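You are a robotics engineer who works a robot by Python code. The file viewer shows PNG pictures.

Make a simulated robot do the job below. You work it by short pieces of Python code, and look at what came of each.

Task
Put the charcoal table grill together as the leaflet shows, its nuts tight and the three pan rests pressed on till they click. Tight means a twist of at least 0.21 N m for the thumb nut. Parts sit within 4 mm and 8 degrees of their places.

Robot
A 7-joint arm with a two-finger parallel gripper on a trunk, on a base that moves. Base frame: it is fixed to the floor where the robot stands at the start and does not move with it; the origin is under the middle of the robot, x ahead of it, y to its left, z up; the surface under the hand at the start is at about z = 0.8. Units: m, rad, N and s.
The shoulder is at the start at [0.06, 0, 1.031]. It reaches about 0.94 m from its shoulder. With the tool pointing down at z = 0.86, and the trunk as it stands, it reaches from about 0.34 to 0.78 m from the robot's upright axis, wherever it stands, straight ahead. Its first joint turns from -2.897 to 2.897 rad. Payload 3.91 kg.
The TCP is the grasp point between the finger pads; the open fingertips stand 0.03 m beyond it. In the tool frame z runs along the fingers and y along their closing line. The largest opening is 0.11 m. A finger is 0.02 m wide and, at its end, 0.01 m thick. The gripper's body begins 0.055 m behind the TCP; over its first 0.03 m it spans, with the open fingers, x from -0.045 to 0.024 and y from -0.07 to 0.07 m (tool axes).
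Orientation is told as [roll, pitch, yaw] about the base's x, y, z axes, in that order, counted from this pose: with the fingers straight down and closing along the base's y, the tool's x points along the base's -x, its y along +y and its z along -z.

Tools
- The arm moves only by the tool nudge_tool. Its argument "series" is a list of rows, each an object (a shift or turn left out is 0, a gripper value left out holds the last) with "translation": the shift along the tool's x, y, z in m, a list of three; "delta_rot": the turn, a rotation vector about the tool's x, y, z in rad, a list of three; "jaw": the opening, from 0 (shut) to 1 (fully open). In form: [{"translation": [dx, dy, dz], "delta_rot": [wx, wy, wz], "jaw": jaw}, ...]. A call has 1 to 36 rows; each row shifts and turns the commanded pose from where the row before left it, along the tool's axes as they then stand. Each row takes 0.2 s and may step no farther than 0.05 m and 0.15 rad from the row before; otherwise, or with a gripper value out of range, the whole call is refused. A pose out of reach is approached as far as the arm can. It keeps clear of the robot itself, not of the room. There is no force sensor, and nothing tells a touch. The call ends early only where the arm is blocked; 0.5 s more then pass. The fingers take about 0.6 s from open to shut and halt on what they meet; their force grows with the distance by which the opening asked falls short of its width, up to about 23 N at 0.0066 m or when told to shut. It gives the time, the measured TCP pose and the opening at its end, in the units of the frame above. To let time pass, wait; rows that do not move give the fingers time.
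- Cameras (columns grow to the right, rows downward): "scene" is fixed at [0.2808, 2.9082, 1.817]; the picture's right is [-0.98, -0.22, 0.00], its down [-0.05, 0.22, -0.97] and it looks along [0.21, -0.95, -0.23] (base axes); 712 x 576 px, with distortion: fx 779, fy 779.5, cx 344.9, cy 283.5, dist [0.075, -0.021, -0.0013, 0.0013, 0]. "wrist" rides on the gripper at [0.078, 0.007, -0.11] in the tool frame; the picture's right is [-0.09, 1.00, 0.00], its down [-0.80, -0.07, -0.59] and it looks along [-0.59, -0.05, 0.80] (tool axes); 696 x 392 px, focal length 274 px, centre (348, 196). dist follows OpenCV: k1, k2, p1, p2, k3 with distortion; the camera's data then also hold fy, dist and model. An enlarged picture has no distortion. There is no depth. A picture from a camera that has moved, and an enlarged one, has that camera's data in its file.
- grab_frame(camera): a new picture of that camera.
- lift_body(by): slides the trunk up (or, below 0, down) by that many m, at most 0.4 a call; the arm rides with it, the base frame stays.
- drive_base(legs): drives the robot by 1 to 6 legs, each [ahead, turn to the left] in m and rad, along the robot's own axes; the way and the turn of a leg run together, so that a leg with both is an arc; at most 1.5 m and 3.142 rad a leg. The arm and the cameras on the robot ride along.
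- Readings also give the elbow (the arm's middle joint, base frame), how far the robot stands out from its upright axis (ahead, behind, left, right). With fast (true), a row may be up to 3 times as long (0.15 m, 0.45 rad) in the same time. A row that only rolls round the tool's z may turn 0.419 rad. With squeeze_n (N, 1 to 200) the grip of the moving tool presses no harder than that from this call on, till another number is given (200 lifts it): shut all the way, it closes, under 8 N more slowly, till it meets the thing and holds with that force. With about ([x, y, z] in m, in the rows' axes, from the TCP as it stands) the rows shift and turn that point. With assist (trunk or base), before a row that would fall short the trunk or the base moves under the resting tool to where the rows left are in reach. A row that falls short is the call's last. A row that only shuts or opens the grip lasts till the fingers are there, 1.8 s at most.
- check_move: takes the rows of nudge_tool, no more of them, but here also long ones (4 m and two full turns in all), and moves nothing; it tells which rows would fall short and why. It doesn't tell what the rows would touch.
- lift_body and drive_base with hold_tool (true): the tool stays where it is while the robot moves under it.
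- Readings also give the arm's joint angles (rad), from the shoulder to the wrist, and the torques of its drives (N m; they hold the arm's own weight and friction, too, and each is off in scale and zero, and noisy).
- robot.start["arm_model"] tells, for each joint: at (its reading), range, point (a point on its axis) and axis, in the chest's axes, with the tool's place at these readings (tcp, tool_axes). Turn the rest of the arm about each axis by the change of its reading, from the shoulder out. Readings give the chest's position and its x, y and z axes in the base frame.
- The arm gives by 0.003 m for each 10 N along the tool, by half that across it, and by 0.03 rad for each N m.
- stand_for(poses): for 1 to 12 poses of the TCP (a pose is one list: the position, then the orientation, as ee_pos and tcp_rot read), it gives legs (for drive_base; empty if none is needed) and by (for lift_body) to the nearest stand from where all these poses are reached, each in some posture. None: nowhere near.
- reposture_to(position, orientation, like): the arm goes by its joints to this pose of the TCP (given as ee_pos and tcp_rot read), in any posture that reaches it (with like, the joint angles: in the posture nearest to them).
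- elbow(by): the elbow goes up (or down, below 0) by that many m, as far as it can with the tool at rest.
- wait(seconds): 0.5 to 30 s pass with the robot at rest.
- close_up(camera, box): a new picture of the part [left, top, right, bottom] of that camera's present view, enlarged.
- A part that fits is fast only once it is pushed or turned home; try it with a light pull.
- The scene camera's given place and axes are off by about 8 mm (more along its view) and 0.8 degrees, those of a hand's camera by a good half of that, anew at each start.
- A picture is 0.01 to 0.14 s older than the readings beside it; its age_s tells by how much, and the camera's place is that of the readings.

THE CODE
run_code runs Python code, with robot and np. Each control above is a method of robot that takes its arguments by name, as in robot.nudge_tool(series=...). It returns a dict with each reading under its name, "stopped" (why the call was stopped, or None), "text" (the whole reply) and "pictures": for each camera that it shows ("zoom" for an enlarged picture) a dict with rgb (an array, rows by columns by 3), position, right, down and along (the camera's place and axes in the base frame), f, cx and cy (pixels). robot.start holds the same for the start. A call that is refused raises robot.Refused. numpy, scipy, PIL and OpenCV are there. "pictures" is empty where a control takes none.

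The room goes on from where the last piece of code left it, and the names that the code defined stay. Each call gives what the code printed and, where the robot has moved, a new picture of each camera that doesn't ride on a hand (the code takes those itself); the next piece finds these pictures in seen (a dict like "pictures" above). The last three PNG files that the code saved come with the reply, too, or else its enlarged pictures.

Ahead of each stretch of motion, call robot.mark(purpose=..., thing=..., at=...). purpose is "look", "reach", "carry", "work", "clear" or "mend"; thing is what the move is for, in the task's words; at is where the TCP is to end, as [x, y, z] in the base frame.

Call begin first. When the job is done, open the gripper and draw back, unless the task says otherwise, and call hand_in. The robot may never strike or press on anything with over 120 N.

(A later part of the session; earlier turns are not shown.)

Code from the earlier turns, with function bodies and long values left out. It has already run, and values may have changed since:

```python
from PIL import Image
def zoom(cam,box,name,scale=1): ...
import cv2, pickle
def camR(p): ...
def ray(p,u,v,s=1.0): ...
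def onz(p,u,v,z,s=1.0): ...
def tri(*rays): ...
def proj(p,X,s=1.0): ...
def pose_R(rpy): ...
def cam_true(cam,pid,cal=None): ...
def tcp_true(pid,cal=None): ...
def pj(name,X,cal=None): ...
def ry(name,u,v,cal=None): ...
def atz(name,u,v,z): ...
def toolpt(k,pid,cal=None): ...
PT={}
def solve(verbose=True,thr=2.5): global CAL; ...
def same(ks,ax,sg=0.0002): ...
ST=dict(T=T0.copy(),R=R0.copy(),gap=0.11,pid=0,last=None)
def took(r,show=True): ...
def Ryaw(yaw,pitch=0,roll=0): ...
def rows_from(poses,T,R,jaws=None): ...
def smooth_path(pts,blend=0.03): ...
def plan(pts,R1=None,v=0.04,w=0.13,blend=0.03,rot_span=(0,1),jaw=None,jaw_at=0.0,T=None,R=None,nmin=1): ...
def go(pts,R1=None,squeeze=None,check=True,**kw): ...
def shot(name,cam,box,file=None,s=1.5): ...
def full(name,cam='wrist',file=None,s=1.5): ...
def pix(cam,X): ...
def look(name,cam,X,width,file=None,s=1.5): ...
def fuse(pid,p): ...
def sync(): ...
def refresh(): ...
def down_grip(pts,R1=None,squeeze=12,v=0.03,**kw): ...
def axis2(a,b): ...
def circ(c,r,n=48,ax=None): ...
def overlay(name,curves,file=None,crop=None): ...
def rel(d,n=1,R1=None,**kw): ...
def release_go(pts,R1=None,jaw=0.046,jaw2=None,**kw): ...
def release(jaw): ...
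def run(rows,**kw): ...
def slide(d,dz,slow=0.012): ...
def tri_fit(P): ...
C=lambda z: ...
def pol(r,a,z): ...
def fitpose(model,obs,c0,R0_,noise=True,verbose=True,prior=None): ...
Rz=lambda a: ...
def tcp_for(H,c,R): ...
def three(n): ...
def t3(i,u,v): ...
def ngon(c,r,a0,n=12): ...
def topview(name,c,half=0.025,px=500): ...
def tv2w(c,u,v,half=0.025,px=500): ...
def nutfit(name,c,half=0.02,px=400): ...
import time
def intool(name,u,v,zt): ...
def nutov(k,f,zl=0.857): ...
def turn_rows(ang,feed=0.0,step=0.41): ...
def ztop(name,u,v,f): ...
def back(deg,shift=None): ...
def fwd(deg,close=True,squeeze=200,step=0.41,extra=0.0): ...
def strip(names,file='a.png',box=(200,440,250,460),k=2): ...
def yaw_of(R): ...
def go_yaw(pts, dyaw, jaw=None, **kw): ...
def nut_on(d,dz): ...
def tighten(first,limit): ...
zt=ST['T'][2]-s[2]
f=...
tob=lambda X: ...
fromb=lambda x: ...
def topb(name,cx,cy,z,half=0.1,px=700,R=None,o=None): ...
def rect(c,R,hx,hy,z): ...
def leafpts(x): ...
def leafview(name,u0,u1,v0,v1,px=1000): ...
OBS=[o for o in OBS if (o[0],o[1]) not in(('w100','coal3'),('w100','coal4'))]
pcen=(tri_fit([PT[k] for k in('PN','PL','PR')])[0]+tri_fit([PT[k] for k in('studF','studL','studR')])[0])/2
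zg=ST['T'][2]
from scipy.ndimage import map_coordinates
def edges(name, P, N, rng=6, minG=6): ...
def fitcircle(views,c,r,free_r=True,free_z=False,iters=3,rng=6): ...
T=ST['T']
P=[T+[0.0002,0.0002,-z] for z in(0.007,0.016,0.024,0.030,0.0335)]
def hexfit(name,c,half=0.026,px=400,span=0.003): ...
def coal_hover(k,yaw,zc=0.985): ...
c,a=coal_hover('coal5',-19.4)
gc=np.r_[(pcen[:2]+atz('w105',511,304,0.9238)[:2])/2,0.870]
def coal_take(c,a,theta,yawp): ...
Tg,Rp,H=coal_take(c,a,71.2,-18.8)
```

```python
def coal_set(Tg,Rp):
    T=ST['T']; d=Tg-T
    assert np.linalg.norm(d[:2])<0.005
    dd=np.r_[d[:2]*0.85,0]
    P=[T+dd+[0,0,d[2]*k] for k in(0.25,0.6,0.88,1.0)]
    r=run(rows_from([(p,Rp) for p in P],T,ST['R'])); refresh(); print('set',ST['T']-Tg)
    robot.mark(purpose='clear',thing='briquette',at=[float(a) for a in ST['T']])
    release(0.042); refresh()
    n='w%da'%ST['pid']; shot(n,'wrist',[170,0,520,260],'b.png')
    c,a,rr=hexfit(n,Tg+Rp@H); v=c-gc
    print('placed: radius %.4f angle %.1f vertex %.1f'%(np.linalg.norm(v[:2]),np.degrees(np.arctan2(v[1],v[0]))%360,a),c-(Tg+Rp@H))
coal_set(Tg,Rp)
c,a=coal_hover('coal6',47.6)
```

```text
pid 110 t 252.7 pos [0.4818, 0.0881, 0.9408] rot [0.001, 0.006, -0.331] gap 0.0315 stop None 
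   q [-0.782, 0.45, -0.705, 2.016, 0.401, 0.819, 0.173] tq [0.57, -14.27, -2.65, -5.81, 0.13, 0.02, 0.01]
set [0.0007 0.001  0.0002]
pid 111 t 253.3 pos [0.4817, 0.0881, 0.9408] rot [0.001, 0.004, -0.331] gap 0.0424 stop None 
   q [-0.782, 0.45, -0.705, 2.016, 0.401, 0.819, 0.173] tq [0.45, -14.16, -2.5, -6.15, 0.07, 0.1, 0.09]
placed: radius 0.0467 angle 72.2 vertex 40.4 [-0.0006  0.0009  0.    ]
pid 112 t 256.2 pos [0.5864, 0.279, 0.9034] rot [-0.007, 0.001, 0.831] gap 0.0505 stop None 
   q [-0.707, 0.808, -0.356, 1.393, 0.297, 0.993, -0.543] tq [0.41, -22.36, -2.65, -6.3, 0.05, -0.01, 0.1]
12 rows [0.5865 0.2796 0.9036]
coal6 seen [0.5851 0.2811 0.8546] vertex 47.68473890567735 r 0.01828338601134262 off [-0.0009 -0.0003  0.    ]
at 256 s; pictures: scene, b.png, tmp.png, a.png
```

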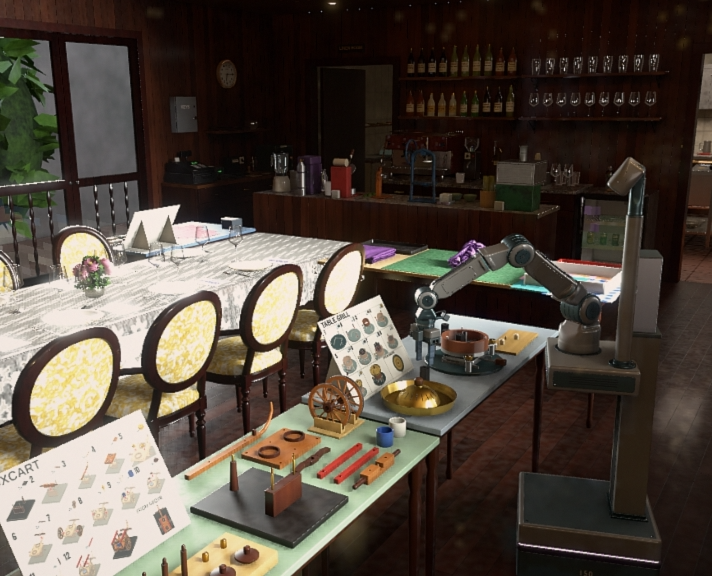

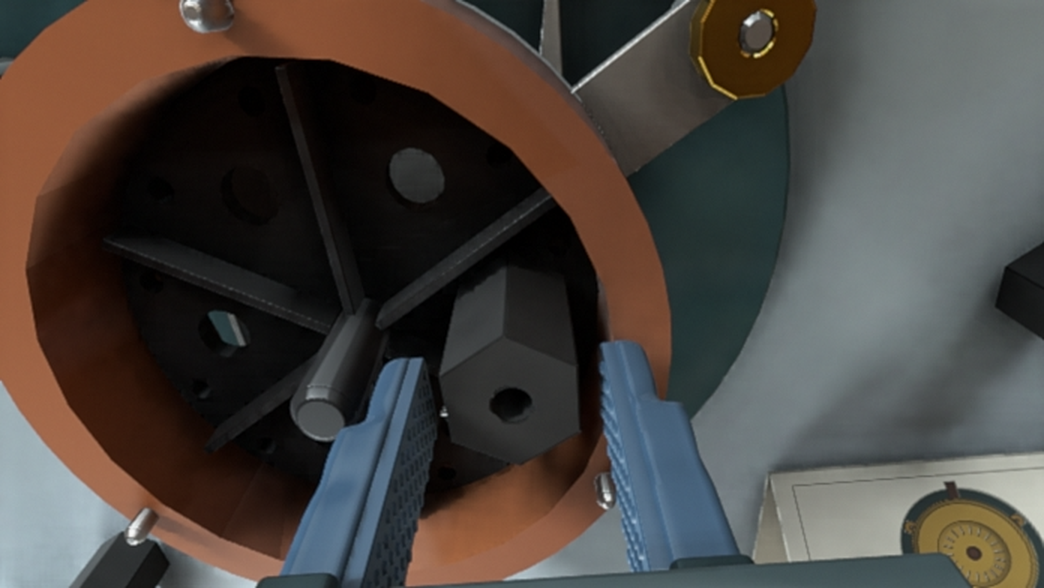

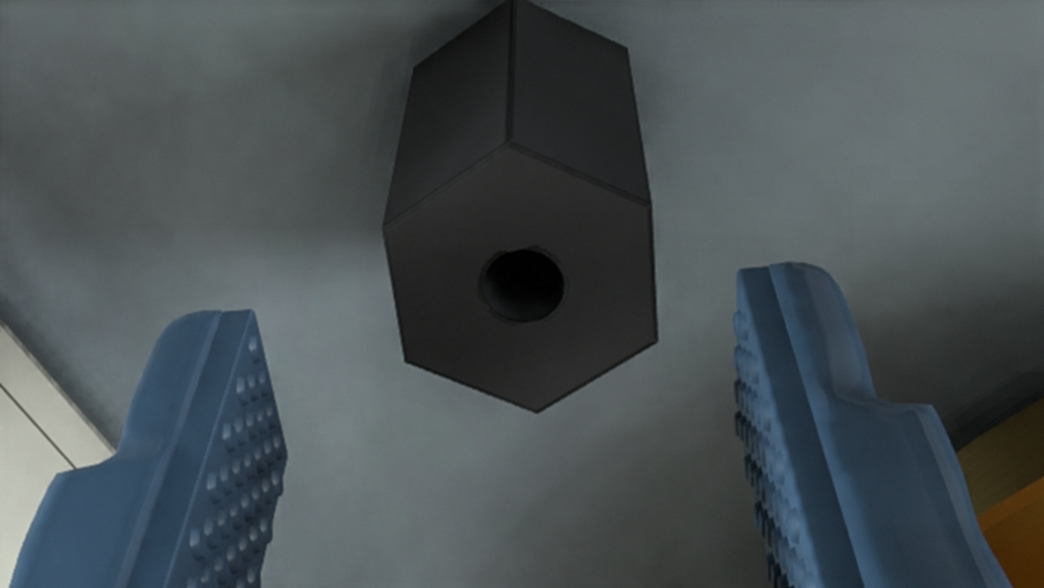

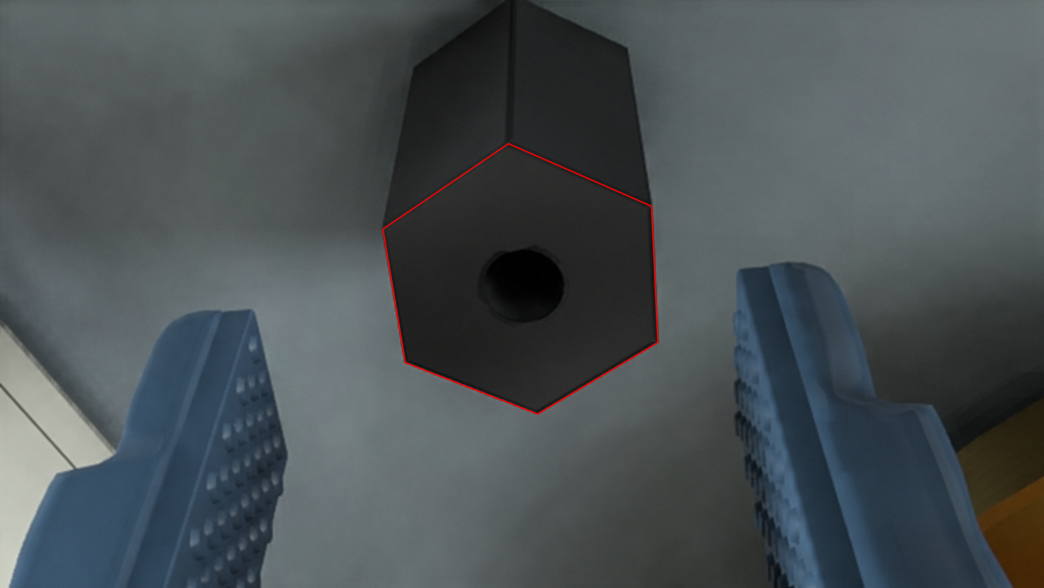

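```python
Tg,Rp,H=coal_take(c,a,131.2,41.2)
coal_set(Tg,Rp)
c,a=coal_hover('coal4',42.5)
full('w%d'%ST['pid'],file='c.png')
```

```text
pid 113 t 258.3 pos [0.585, 0.2823, 0.8723] rot [-0.001, -0.003, 0.83] gap 0.0315 stop None 
   q [-0.696, 0.848, -0.333, 1.412, 0.311, 0.932, -0.55] tq [0.1, -22.36, -2.04, -6.13, 0.05, 0.09, 0.08]
[0.5856 0.2821 0.8723] 47.68473890567735
in hand [ 0.0007 -0.0001  0.0177] 0.09181697768149633
pid 114 t 261.2 pos [0.4354, 0.0797, 0.9641] rot [0.003, 0.0, 0.718] gap 0.0315 stop None 
   q [-0.648, 0.25, -0.496, 2.149, 0.171, 0.782, -0.679] tq [0.11, -12.05, -1.14, -6.71, -0.03, 0.15, 0.09]
12 rows [0.435  0.0794 0.9642]
left to go [-0.0001  0.0003 -0.022 ]
pid 115 t 262.5 pos [0.4344, 0.0798, 0.9409] rot [-0.006, 0.004, 0.72] gap 0.0315 stop None 
   q [-0.667, 0.298, -0.52, 2.171, 0.215, 0.721, -0.717] tq [0.08, -12.17, -1.65, -5.76, -0.08, 0.05, 0.11]
set [ 0.    -0.    -0.001]
pid 116 t 263.1 pos [0.4345, 0.0799, 0.9409] rot [-0.006, 0.004, 0.72] gap 0.0425 stop None 
   q [-0.667, 0.298, -0.52, 2.171, 0.215, 0.721, -0.717] tq [0.67, -11.36, -1.43, -5.92, 0.03, 0.08, 0.1]
placed: radius 0.0456 angle 132.9 vertex 41.8 [-0.0008 -0.0012  0.    ]
pid 117 t 265.8 pos [0.5564, -0.1818, 0.9045] rot [0.001, 0.003, 0.739] gap 0.0507 stop None 
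   q [-0.023, 0.682, -0.513, 1.686, 0.412, 0.883, -1.401] tq [0.09, -19.74, -3.04, -5.95, 0.1, -0.03, 0.11]
11 rows [ 0.5562 -0.1811  0.9053]
coal4 seen [ 0.5544 -0.1829  0.8546] vertex 39.77421865281444 r 0.01839982085777838 off [ 0.0003 -0.0009  0.    ]
at 266 s; pictures: scene, tmp.png, a.png, c.png
```

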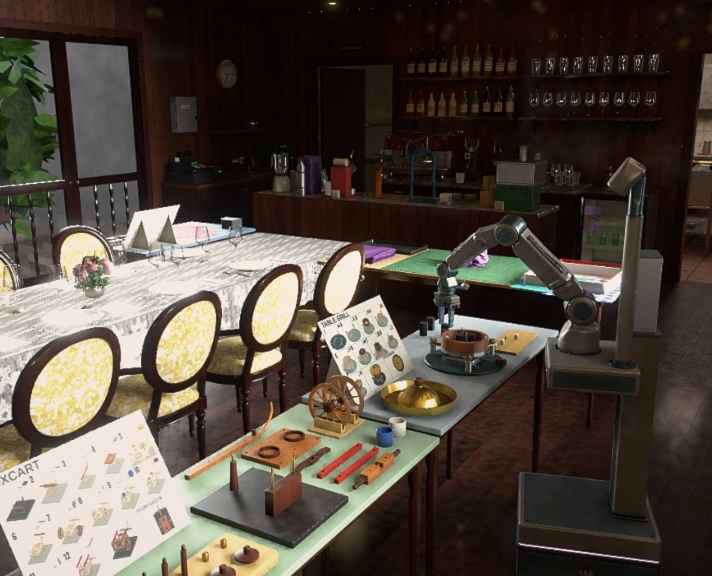

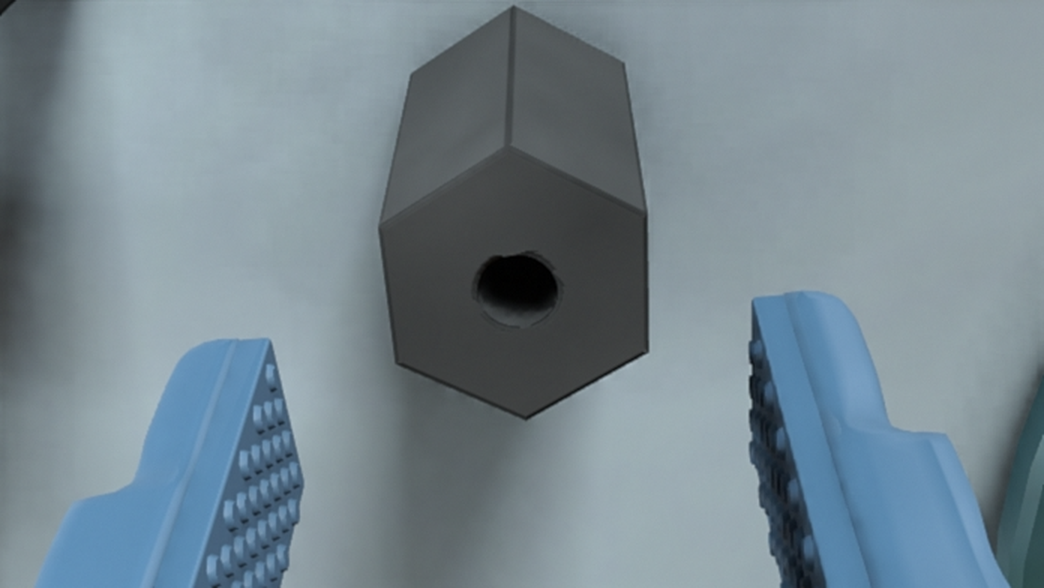

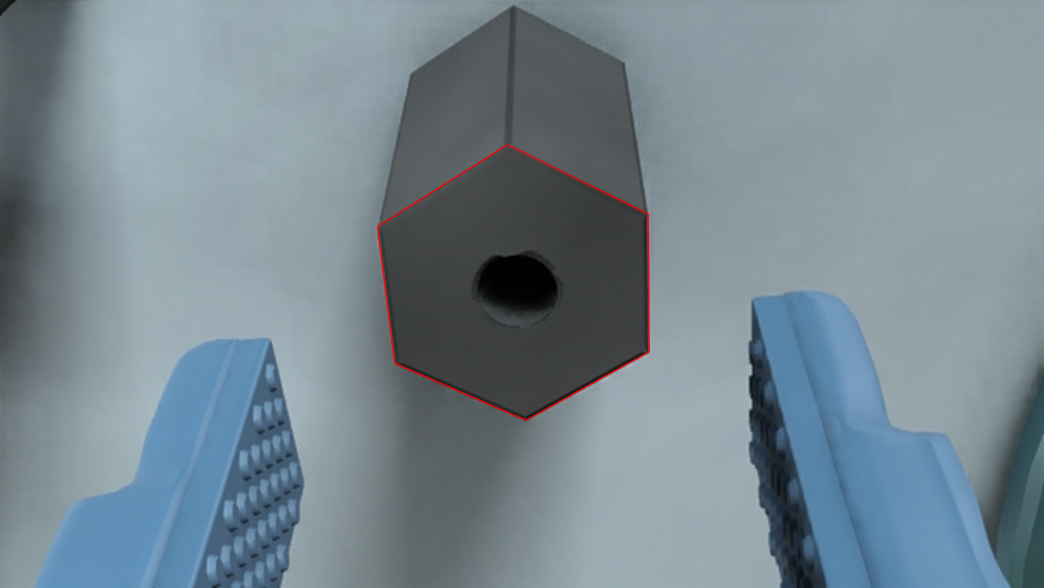

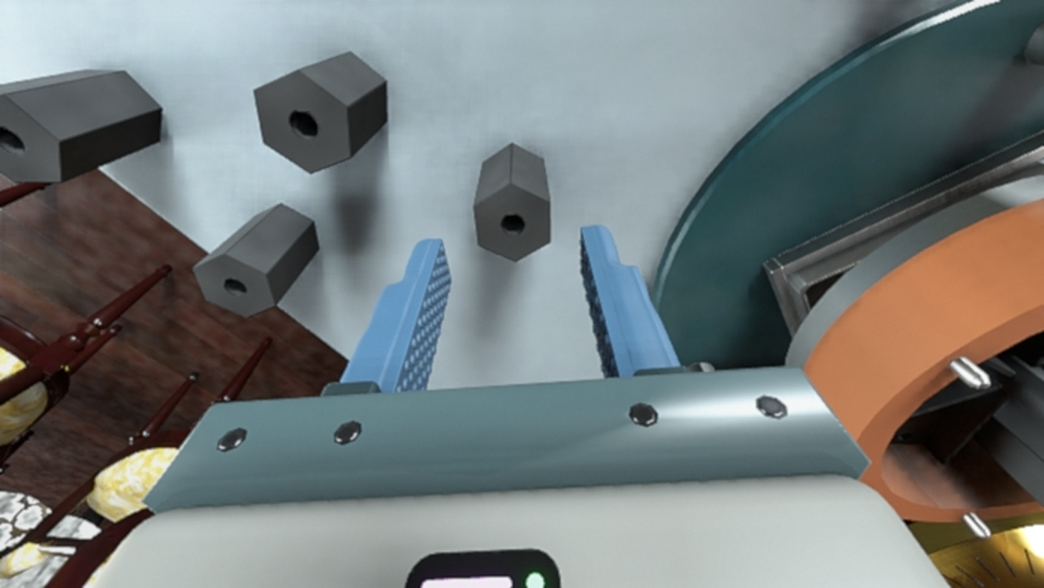

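```python
CA={}
for k in('coal3','coal2','coal1'):
    cc,aa,rr=hexfit('w117',PT[k],span=0.004); print(k,cc,cc-PT[k],aa,rr); CA[k]=aa
    if k!='coal1' and abs(rr-0.0183)<0.001: PT[k]=cc
near=lambda a,y:y+((a-y+30)%60-30)
Tg,Rp,H=coal_take(c,a,311.2,41.2)
coal_set(Tg,Rp)
c,a=coal_hover('coal3',near(CA['coal3'],-18.8))
Image.open('b.png').save('c.png')
```

```text
coal3 [ 0.5678 -0.2669  0.8546] [0.     0.0001 0.    ] 26.405276837846937 0.018239162902644424
coal2 [ 0.6578 -0.2673  0.8546] [-0.     -0.0012  0.    ] 30.089503087128094 0.018372314792581758
coal1 [ 0.6381 -0.3519  0.8546] [-0.0003  0.0011  0.    ] 7.629164779224781 0.018547521335945623
pid 118 t 268.1 pos [0.5534, -0.1833, 0.8713] rot [-0.002, -0.006, 0.7] gap 0.0315 stop None 
   q [0.003, 0.726, -0.483, 1.717, 0.449, 0.805, -1.401] tq [0.41, -19.32, -3.07, -5.78, 0.05, 0.05, 0.05]
[ 0.5531 -0.1837  0.8714] 39.77421865281444
in hand [-0.0012 -0.0001  0.0168] 0.2708212120823461
pid 119 t 270.8 pos [0.495, 0.0088, 0.9642] rot [-0.003, 0.001, 0.716] gap 0.0311 stop None 
   q [-0.469, 0.379, -0.536, 1.983, 0.251, 0.846, -0.923] tq [0.43, -14.32, -2.22, -6.57, 0.03, 0.11, 0.05]
11 rows [0.4948 0.0092 0.9635]
left to go [-0.0008  0.0001 -0.0222]
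pid 120 t 271.9 pos [0.4932, 0.009, 0.9399] rot [-0.002, 0.002, 0.719] gap 0.0311 stop None 
   q [-0.45, 0.412, -0.515, 2.005, 0.278, 0.792, -0.946] tq [0.43, -13.98, -1.73, -6.3, 0.13, 0.0, 0.01]
set [-0.0006  0.0001 -0.    ]
pid 121 t 272.5 pos [0.4933, 0.0088, 0.9396] rot [-0.003, 0.001, 0.71] gap 0.0424 stop None 
   q [-0.452, 0.412, -0.517, 2.005, 0.278, 0.792, -0.937] tq [0.92, -14.18, -1.94, -6.1, 0.03, 0.05, -0.02]
placed: radius 0.0462 angle 309.8 vertex 40.2 [-0.0008 -0.0009  0.    ]
pid 122 t 275.6 pos [0.5671, -0.2642, 0.9054] rot [-0.001, -0.003, -0.584] gap 0.0504 stop None 
   q [0.0, 0.853, -0.754, 1.503, 0.641, 1.042, -0.332] tq [0.16, -20.89, -4.92, -5.74, 0.02, -0.06, -0.04]
13 rows [ 0.5678 -0.2645  0.9056]
coal3 seen [ 0.5674 -0.2676  0.8546] vertex 26.816587265695667 r 0.018378495656914767 off [-0.0004 -0.0008  0.    ]
at 276 s; pictures: scene, tmp.png, a.png, c.png
```

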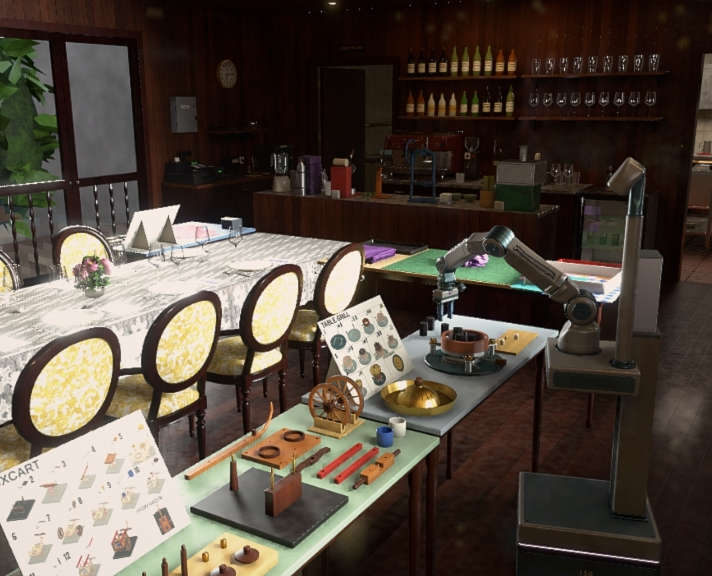

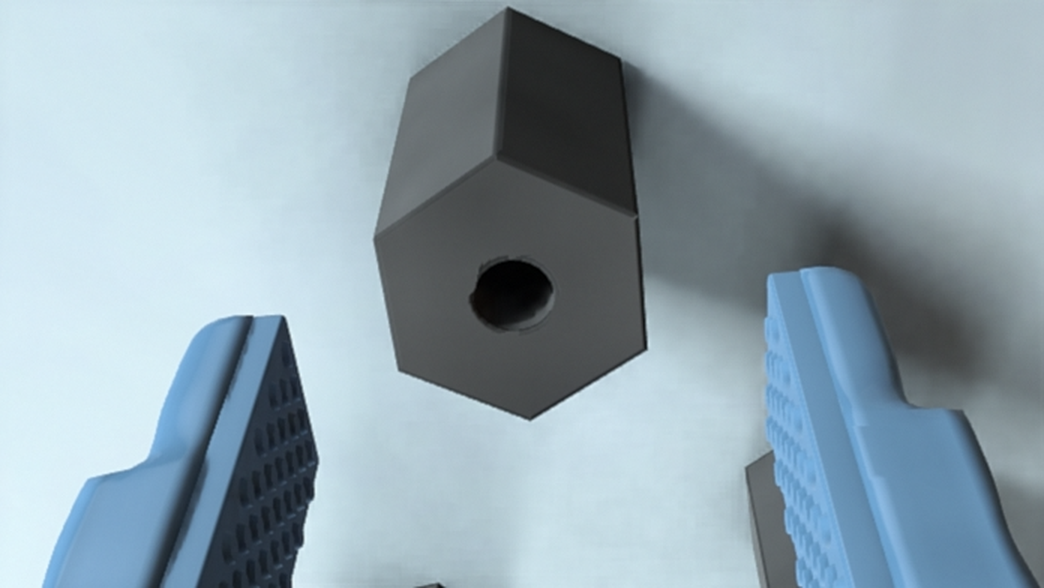

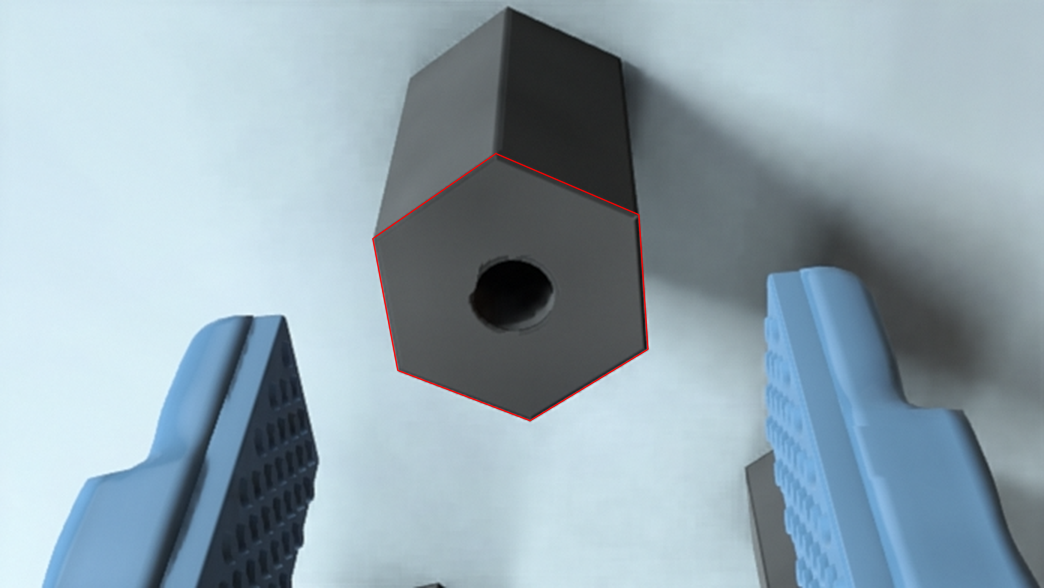

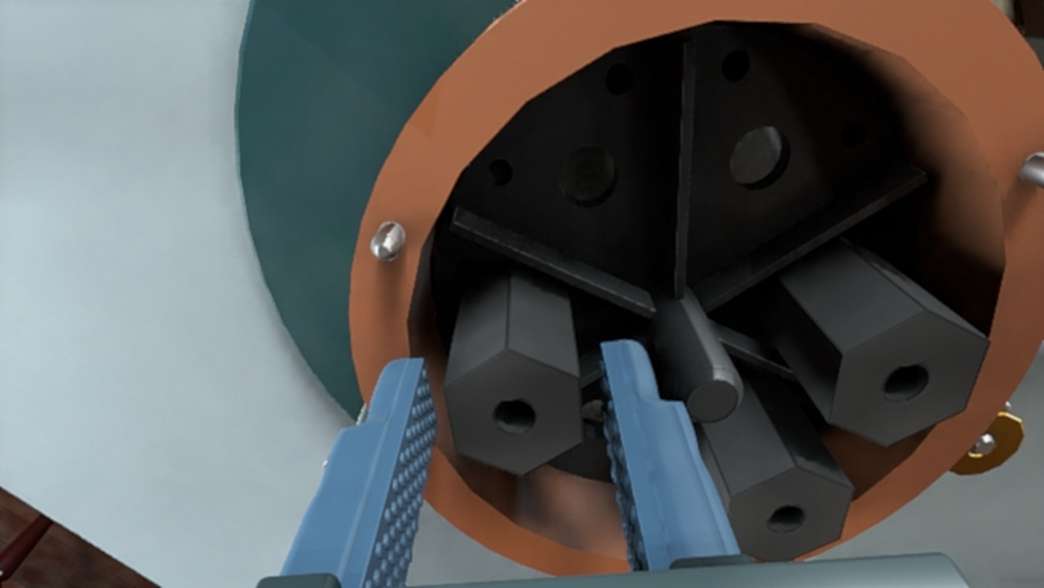

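```python
Tg,Rp,H=coal_take(c,a,251.2,-18.8)
coal_set(Tg,Rp)
c,a=coal_hover('coal2',near(CA['coal2'],-55))
Image.open('b.png').save('c.png')
```

```text
pid 123 t 277.8 pos [0.5681, -0.2687, 0.87] rot [0.001, 0.001, -0.581] gap 0.0315 stop None 
   q [0.026, 0.901, -0.716, 1.511, 0.667, 0.984, -0.354] tq [0.38, -21.47, -5.1, -6.15, -0.07, 0.17, 0.11]
[ 0.5681 -0.2683  0.8708] -33.18341273430434
in hand [ 0.0008 -0.0002  0.0162] -0.12132168194854387
pid 124 t 280.8 pos [0.4514, -0.0009, 0.9618] rot [-0.001, 0.004, -0.325] gap 0.0316 stop None 
   q [-0.719, 0.337, -0.829, 2.126, 0.342, 0.817, 0.002] tq [0.43, -11.41, -2.32, -6.45, 0.08, 0.12, 0.02]
13 rows [ 0.4511 -0.0004  0.9617]
left to go [-0.0004  0.0014 -0.0209]
pid 125 t 282.1 pos [0.4505, 0.0013, 0.9414] rot [0.001, 0.004, -0.325] gap 0.0316 stop None 
   q [-0.684, 0.377, -0.794, 2.145, 0.387, 0.768, -0.038] tq [0.1, -11.94, -2.6, -5.48, -0.05, 0.03, 0.09]
set [ 0.0003 -0.0001  0.001 ]
pid 126 t 282.6 pos [0.4507, -0.0, 0.9417] rot [-0.001, 0.006, -0.325] gap 0.0425 stop None 
   q [-0.684, 0.377, -0.794, 2.147, 0.387, 0.766, -0.038] tq [0.23, -11.97, -2.61, -5.44, 0.02, -0.04, 0.12]
placed: radius 0.0467 angle 250.8 vertex 41.7 [-0.0005 -0.0006  0.    ]
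pid 127 t 285.5 pos [0.6585, -0.2658, 0.9074] rot [0.001, -0.003, -0.514] gap 0.0502 stop None 
   q [0.086, 1.04, -0.703, 1.066, 0.637, 1.23, -0.22] tq [-0.09, -24.85, -4.85, -5.92, 0.04, -0.05, 0.02]
12 rows [ 0.659  -0.2649  0.9078]
coal2 seen [ 0.6577 -0.2672  0.8546] vertex 30.459915836712383 r 0.018365957121716993 off [-0.      0.0001  0.    ]
at 285 s; pictures: scene, tmp.png, a.png, c.png
```

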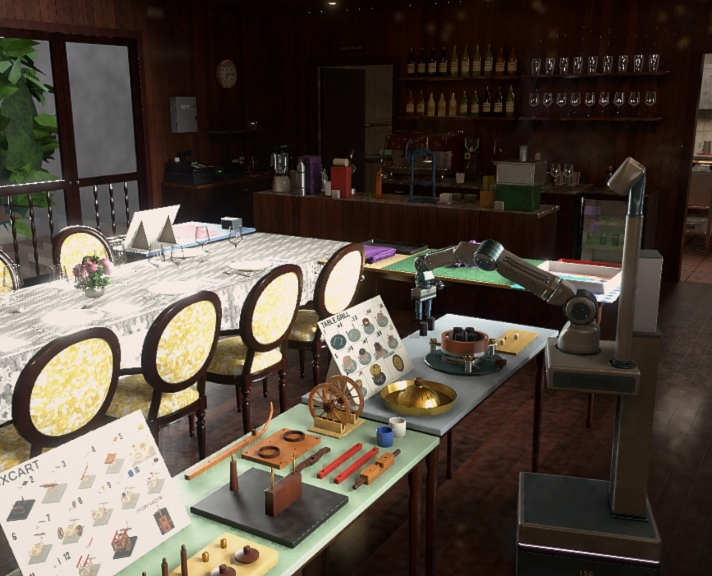

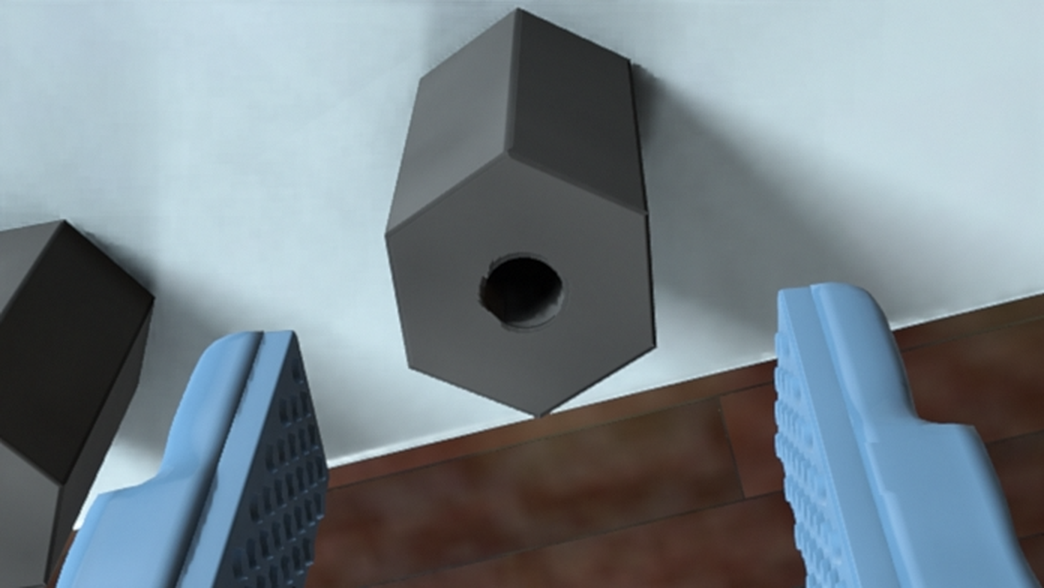

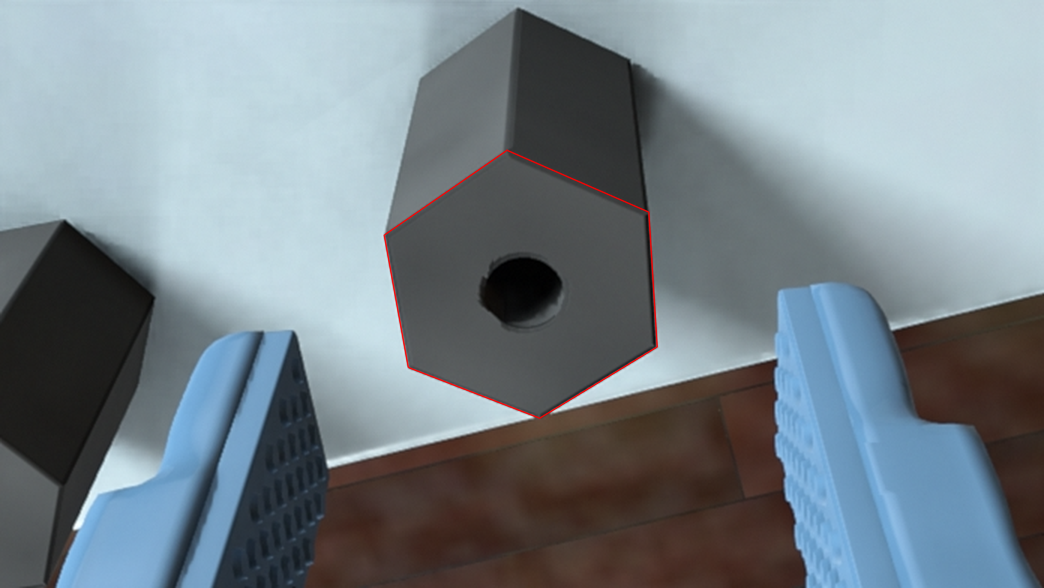

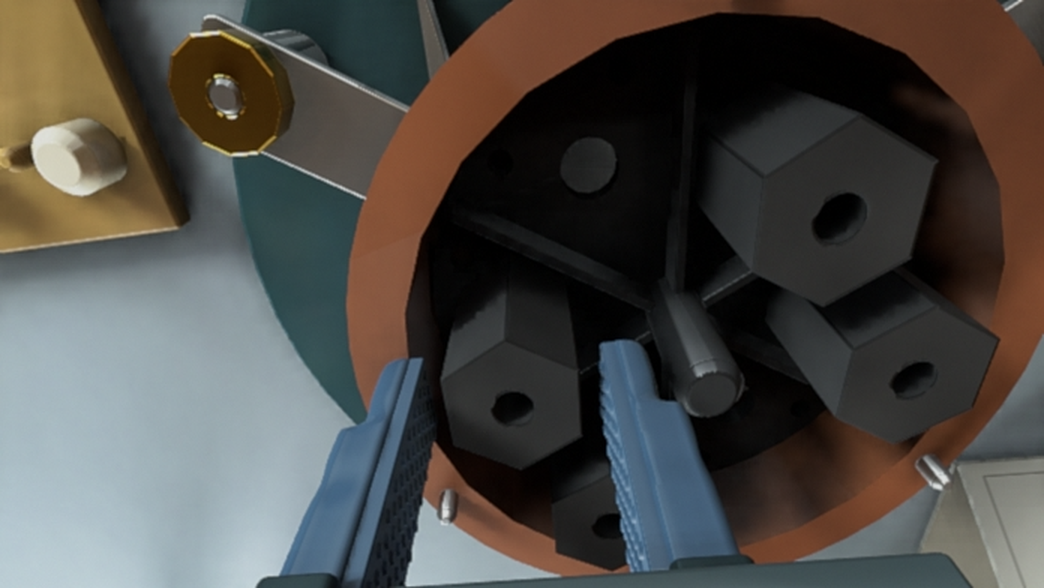

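```python
Tg,Rp,H=coal_take(c,a,11.2,-78.8)
coal_set(Tg,Rp)
c,a=coal_hover('coal1',near(CA['coal1'],-70))
Image.open('b.png').save('c.png')
```

```text
pid 128 t 287.9 pos [0.6564, -0.269, 0.8706] rot [-0.003, 0.004, -0.523] gap 0.0312 stop None 
   q [0.096, 1.084, -0.681, 1.087, 0.646, 1.173, -0.223] tq [0.49, -24.43, -4.37, -6.28, 0.11, -0.05, 0.05]
[ 0.6571 -0.2691  0.8706] -29.540084163287617
in hand [-0.0003 -0.0002  0.0159] 0.1988481334486636
pid 129 t 291.1 pos [0.509, 0.053, 0.9601] rot [0.005, -0.003, -1.374] gap 0.0312 stop None 
   q [-0.916, 0.6, -1.049, 1.929, 0.63, 0.979, 0.942] tq [0.56, -14.46, -4.77, -6.16, 0.08, 0.12, 0.05]
14 rows [0.5091 0.0533 0.9605]
left to go [ 0.0008  0.0007 -0.02  ]
pid 130 t 292.2 pos [0.5083, 0.0547, 0.941] rot [-0.004, -0.002, -1.374] gap 0.0312 stop None 
   q [-0.89, 0.632, -1.012, 1.941, 0.66, 0.949, 0.925] tq [0.73, -14.89, -4.75, -5.76, 0.14, 0.01, 0.02]
set [-0.0011  0.0013  0.0009]
pid 131 t 292.8 pos [0.5082, 0.0547, 0.941] rot [-0.004, -0.002, -1.374] gap 0.0423 stop None 
   q [-0.89, 0.632, -1.012, 1.941, 0.66, 0.949, 0.925] tq [0.47, -14.61, -4.51, -5.74, 0.04, 0.08, 0.07]
placed: radius 0.0445 angle 11.4 vertex 41.5 [-0.0015 -0.0001  0.    ]
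pid 132 t 296.1 pos [0.6396, -0.3536, 0.9023] rot [0.001, 0.004, -0.921] gap 0.0503 stop None 
   q [0.246, 1.129, -0.754, 0.904, 0.696, 1.318, 0.082] tq [0.51, -25.38, -4.67, -5.88, 0.05, -0.06, 0.05]
14 rows [ 0.6388 -0.3533  0.9028]
coal1 seen [ 0.6385 -0.3527  0.8546] vertex 6.032843962381792 r 0.018326045249171155 off [0.0001 0.0003 0.    ]
at 296 s; pictures: scene, tmp.png, a.png, c.png
```

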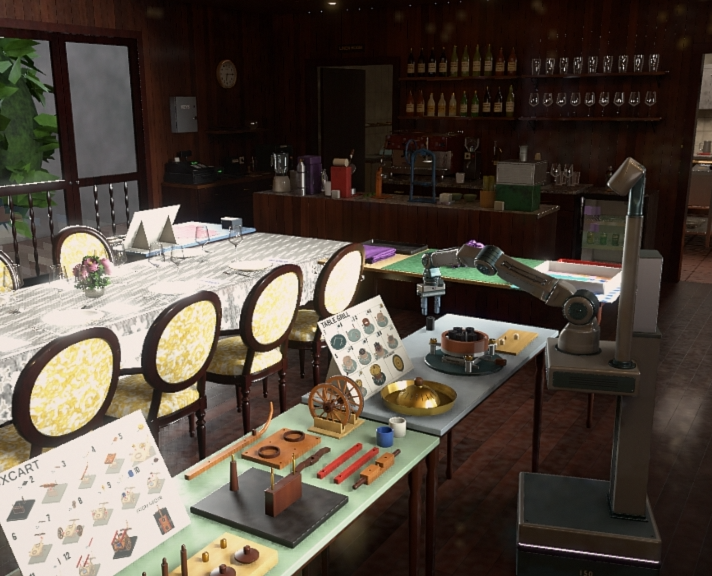

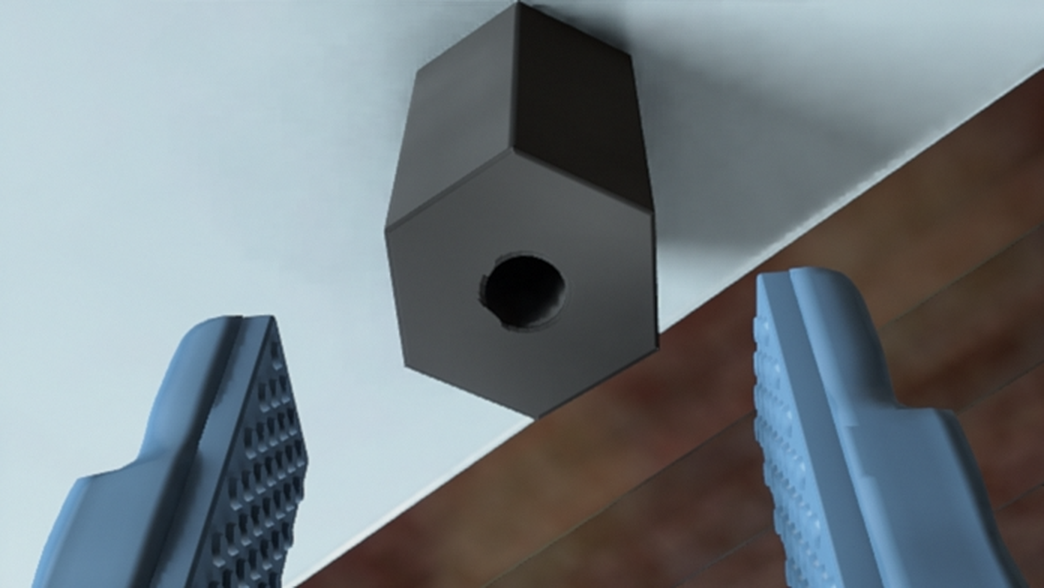

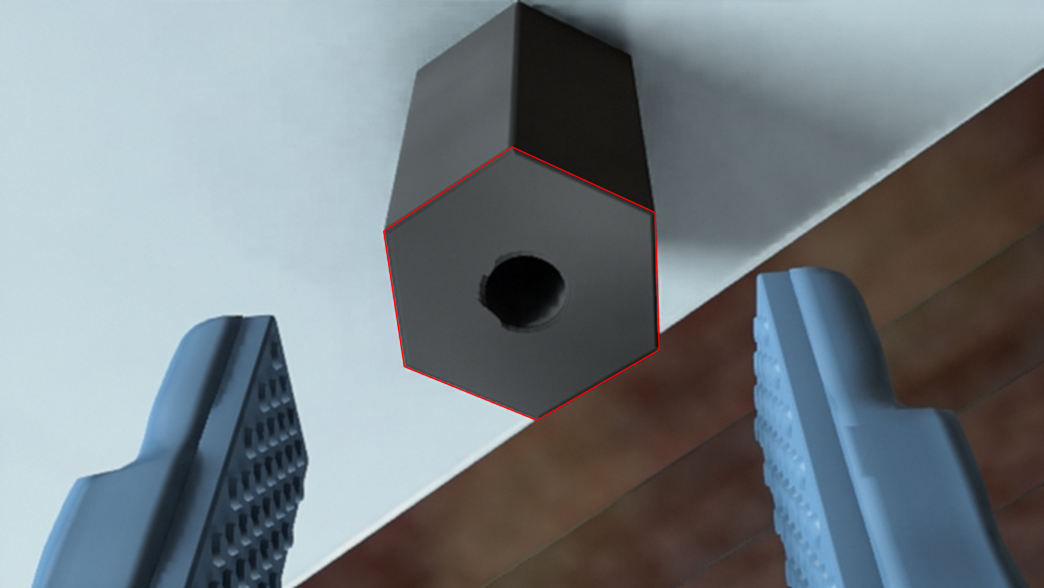

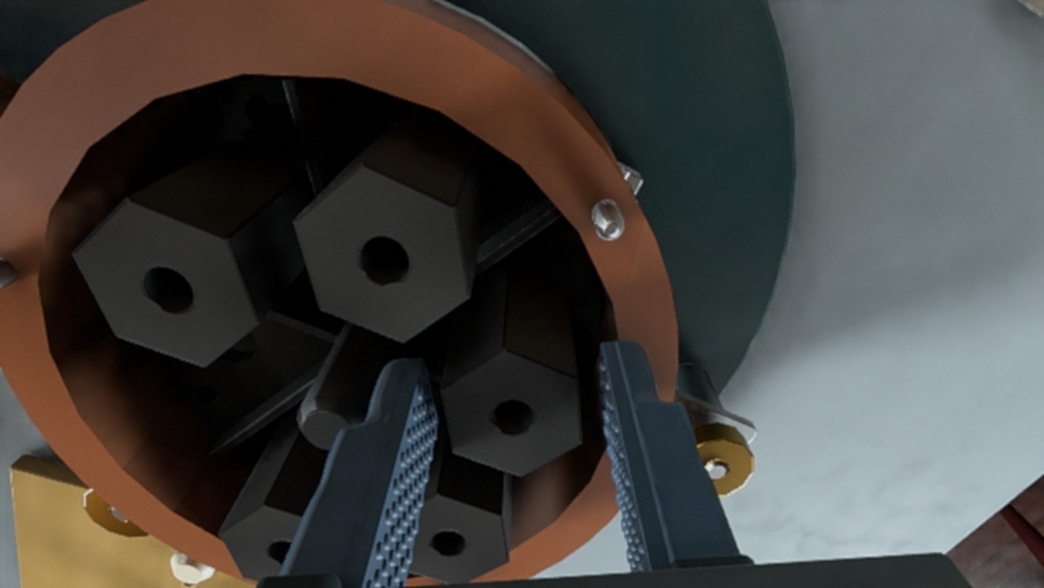

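```python
Tg,Rp,H=coal_take(c,a,191.2,-78.8)
coal_set(Tg,Rp); NB=ST['pid']; full('wfill',file='c.png')
def rest_hover(k,yaw):
    s=PT[k]; T=ST['T']
    robot.mark(purpose='reach',thing='pan rest',at=[s[0],s[1],0.847])
    d=(s-T)[:2]; d/=np.linalg.norm(d)
    r=go_yaw([[T[0],T[1],0.99],[s[0]-0.015*d[0],s[1]-0.015*d[1],0.975],[s[0],s[1],0.882]],np.radians(yaw)-yaw_of(ST['R']),blend=0.035,v=0.045,rot_span=(0.12,0.92),w=0.145,jaw=0.038,jaw_at=0.35)
    look('w%da'%ST['pid'],'wrist',s,150); look('s%da'%ST['pid'],'scene',s+[0,0,0.01],44)
rest_hover('rest2',-82)
```

```text
pid 133 t 298.3 pos [0.6374, -0.3531, 0.8715] rot [-0.001, -0.007, -0.936] gap 0.0314 stop None 
   q [0.241, 1.157, -0.738, 0.942, 0.703, 1.25, 0.084] tq [0.15, -25.04, -4.37, -5.74, 0.1, 0.02, 0.08]
[ 0.6377 -0.3532  0.8724] -53.9671560376182
in hand [-0.0003 -0.0001  0.0178] -0.23695301865882357
pid 134 t 302.0 pos [0.4184, 0.0349, 0.966] rot [0.0, 0.001, -1.371] gap 0.0315 stop None 
   q [-1.126, 0.377, -1.19, 2.215, 0.476, 0.841, 0.998] tq [0.13, -9.1, -3.22, -5.88, 0.07, 0.02, 0.04]
16 rows [0.419  0.0352 0.9657]
left to go [ 0.0006  0.0008 -0.0234]
pid 135 t 303.2 pos [0.4201, 0.0372, 0.9418] rot [0.0, 0.001, -1.369] gap 0.0315 stop None 
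   q [-1.054, 0.421, -1.114, 2.238, 0.546, 0.787, 0.941] tq [0.34, -10.13, -3.24, -5.44, -0.02, 0.06, 0.08]
set [ 0.0007  0.001  -0.0003]
pid 136 t 303.8 pos [0.4198, 0.0369, 0.9417] rot [0.0, 0.001, -1.369] gap 0.0423 stop None 
   q [-1.054, 0.421, -1.114, 2.239, 0.545, 0.785, 0.941] tq [0.81, -9.13, -3.0, -5.86, 0.11, 0.12, 0.02]
placed: radius 0.0454 angle 190.5 vertex 41.1 [0.0005 0.0007 0.    ]
pid 137 t 306.2 pos [0.3318, -0.1801, 0.8825] rot [-0.004, 0.0, -1.43] gap 0.0381 stop None 
   q [-0.255, 0.438, -0.929, 2.398, 0.663, 0.578, 0.222] tq [-0.26, -10.97, -3.2, -4.31, 0.0, 0.08, 0.08]
10 rows [ 0.331  -0.1796  0.883 ]
at 306 s; pictures: scene, c.png, w137a.png, s137a.png
```

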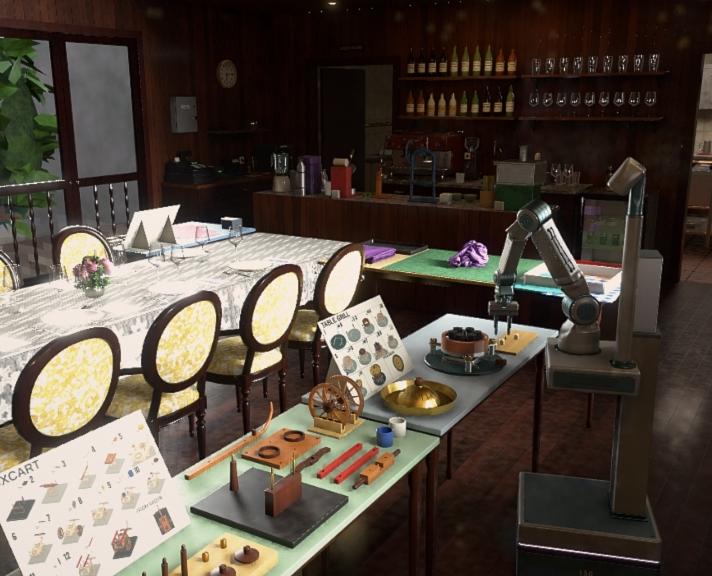

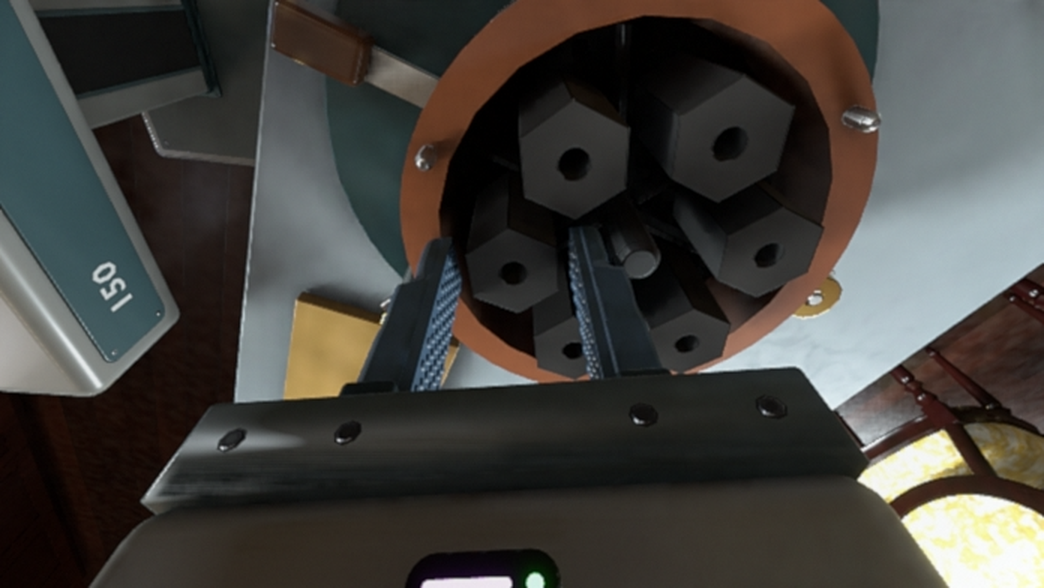

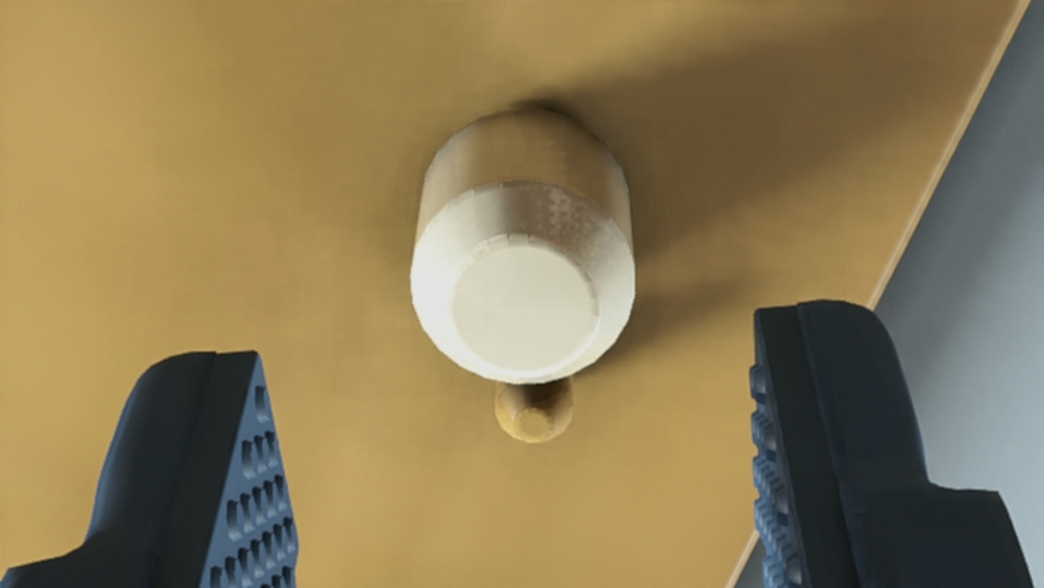

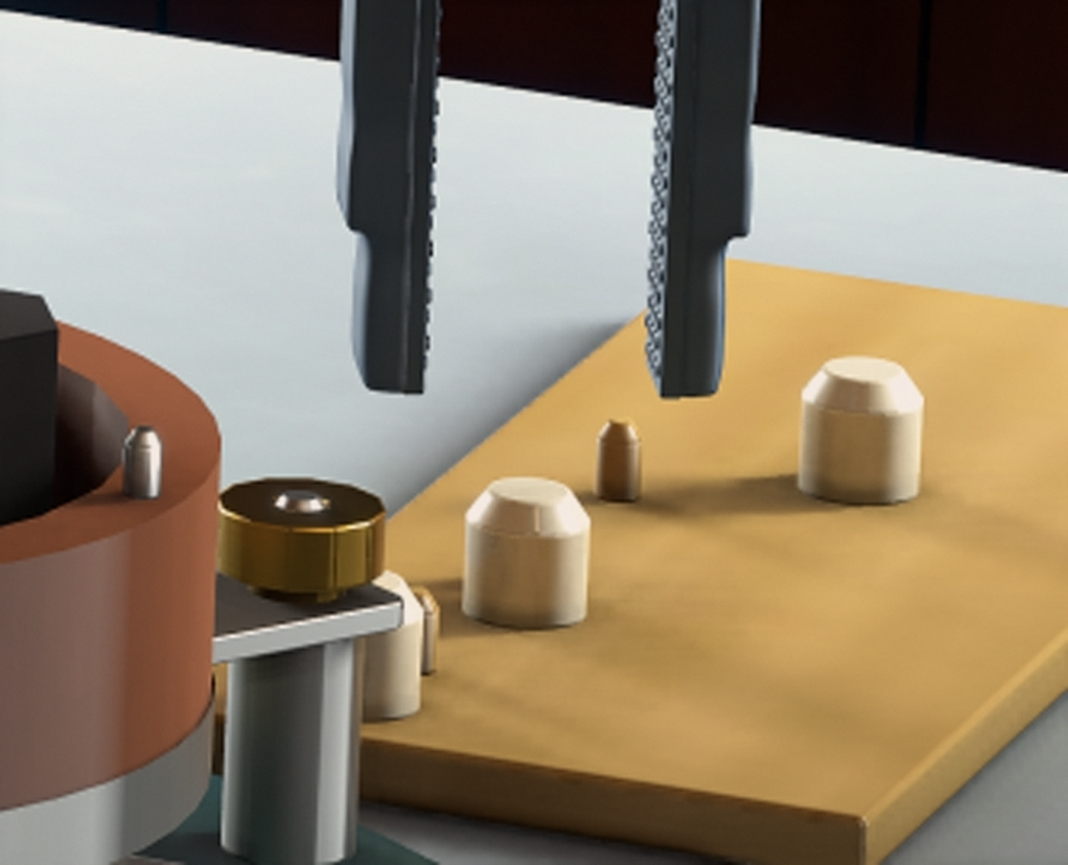

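```python
OBS+=[('w137a','rest2',525,309,2),('s137a','rest2',529,490,2),('w137a','fLn',258,351,3),('w137a','fRn',756,309,3),('s137a','PN',144,428,2),
      ('wfill','PN',423,161,1.5),('wfill','PL',875,124,1.5),('wfill','studF',817,297,1.5),('s107a','PR',486,332,2),('s107a','PL',222,498,2),('s107a','PN',889,501,2),
      ('w121a','PR',380,247,3),('w109a','PN',255,24,3),('w131a','PL',609,226,3)]
t0=time.time(); sd=solve(); sync(); s=PT['rest2']; print(s,ST['T'],time.time()-t0)
for k in('PN','PL','PR'): print(k,PT[k],sd[k])
def rest_take(k,pin,yawp):
    global zt,f
    s=PT[k]
    r=down_grip([[s[0],s[1],0.8462]],Ryaw(yaw_of(ST['R'])),nmin=4,v=0.02,squeeze=200); print(ST['T'])
    look('w%da'%ST['pid'],'wrist',s,150,file='c.png'); zt=ST['T'][2]-s[2]
    if not 0.017<r['finger_gap']<0.023: raise RuntimeError('bad grip')
    f=PT[pin]; T=ST['T']; Tt=np.array([f[0],f[1],f[2]+0.005+0.0226+zt])
    robot.mark(purpose='carry',thing='pan rest onto its pin',at=[f[0],f[1],0.942])
    r=go_yaw([[T[0],T[1],0.985],[f[0],f[1],0.985],Tt],np.radians(yawp)-yaw_of(ST['R']),blend=0.03,v=0.04,rot_span=(0.08,0.9),w=0.145)
    look('w%da'%ST['pid'],'wrist',f+[0,0,0.003],130,file='a.png'); look('s%da'%ST['pid'],'scene',f+[0,0,0.005],36,file='b.png')
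rest_take('rest2','PR',-78.8)
```

```text
scene [ 0.0034 -0.0096 -0.0175 -0.0074 -0.0034  0.0022] sd [0.0026 0.0029 0.0029 0.0008 0.0008 0.0009]
wrist [0.0031 0.0028 0.0039 0.0027 0.004  0.0072] sd [0.0002 0.0002 0.0002 0.0013 0.0009 0.0008]
rms 0.6321855732328509
  big ('w137a', 'fRn', 756, 309, 3) [-8.0087  0.3605]
[ 0.3311 -0.1772  0.8333] [ 0.3308 -0.1788  0.8827] 18.69355058670044
PN [0.3877 0.0708 0.9172] [0.0002 0.0004 0.0003]
PL [0.5254 0.0976 0.9171] [0.0003 0.0004 0.0003]
PR [ 0.4801 -0.0349  0.9171] [0.0004 0.0006 0.0003]
pid 138 t 307.9 pos [0.3306, -0.1761, 0.8461] rot [-0.004, 0.0, -1.432] gap 0.0198 stop None 
   q [-0.133, 0.522, -0.782, 2.416, 0.836, 0.489, 0.073] tq [0.47, -11.66, -3.04, -3.52, 0.04, 0.09, 0.05]
[ 0.3309 -0.1756  0.8457]
pid 139 t 310.5 pos [0.4779, -0.0374, 0.9578] rot [-0.001, 0.001, -1.378] gap 0.0198 stop None 
   q [-0.745, 0.511, -1.031, 2.035, 0.56, 0.911, 0.782] tq [0.57, -13.04, -3.89, -5.83, 0.13, 0.03, -0.03]
11 rows [ 0.4779 -0.0372  0.9586]
at 311 s; pictures: scene, c.png, a.png, b.png
```

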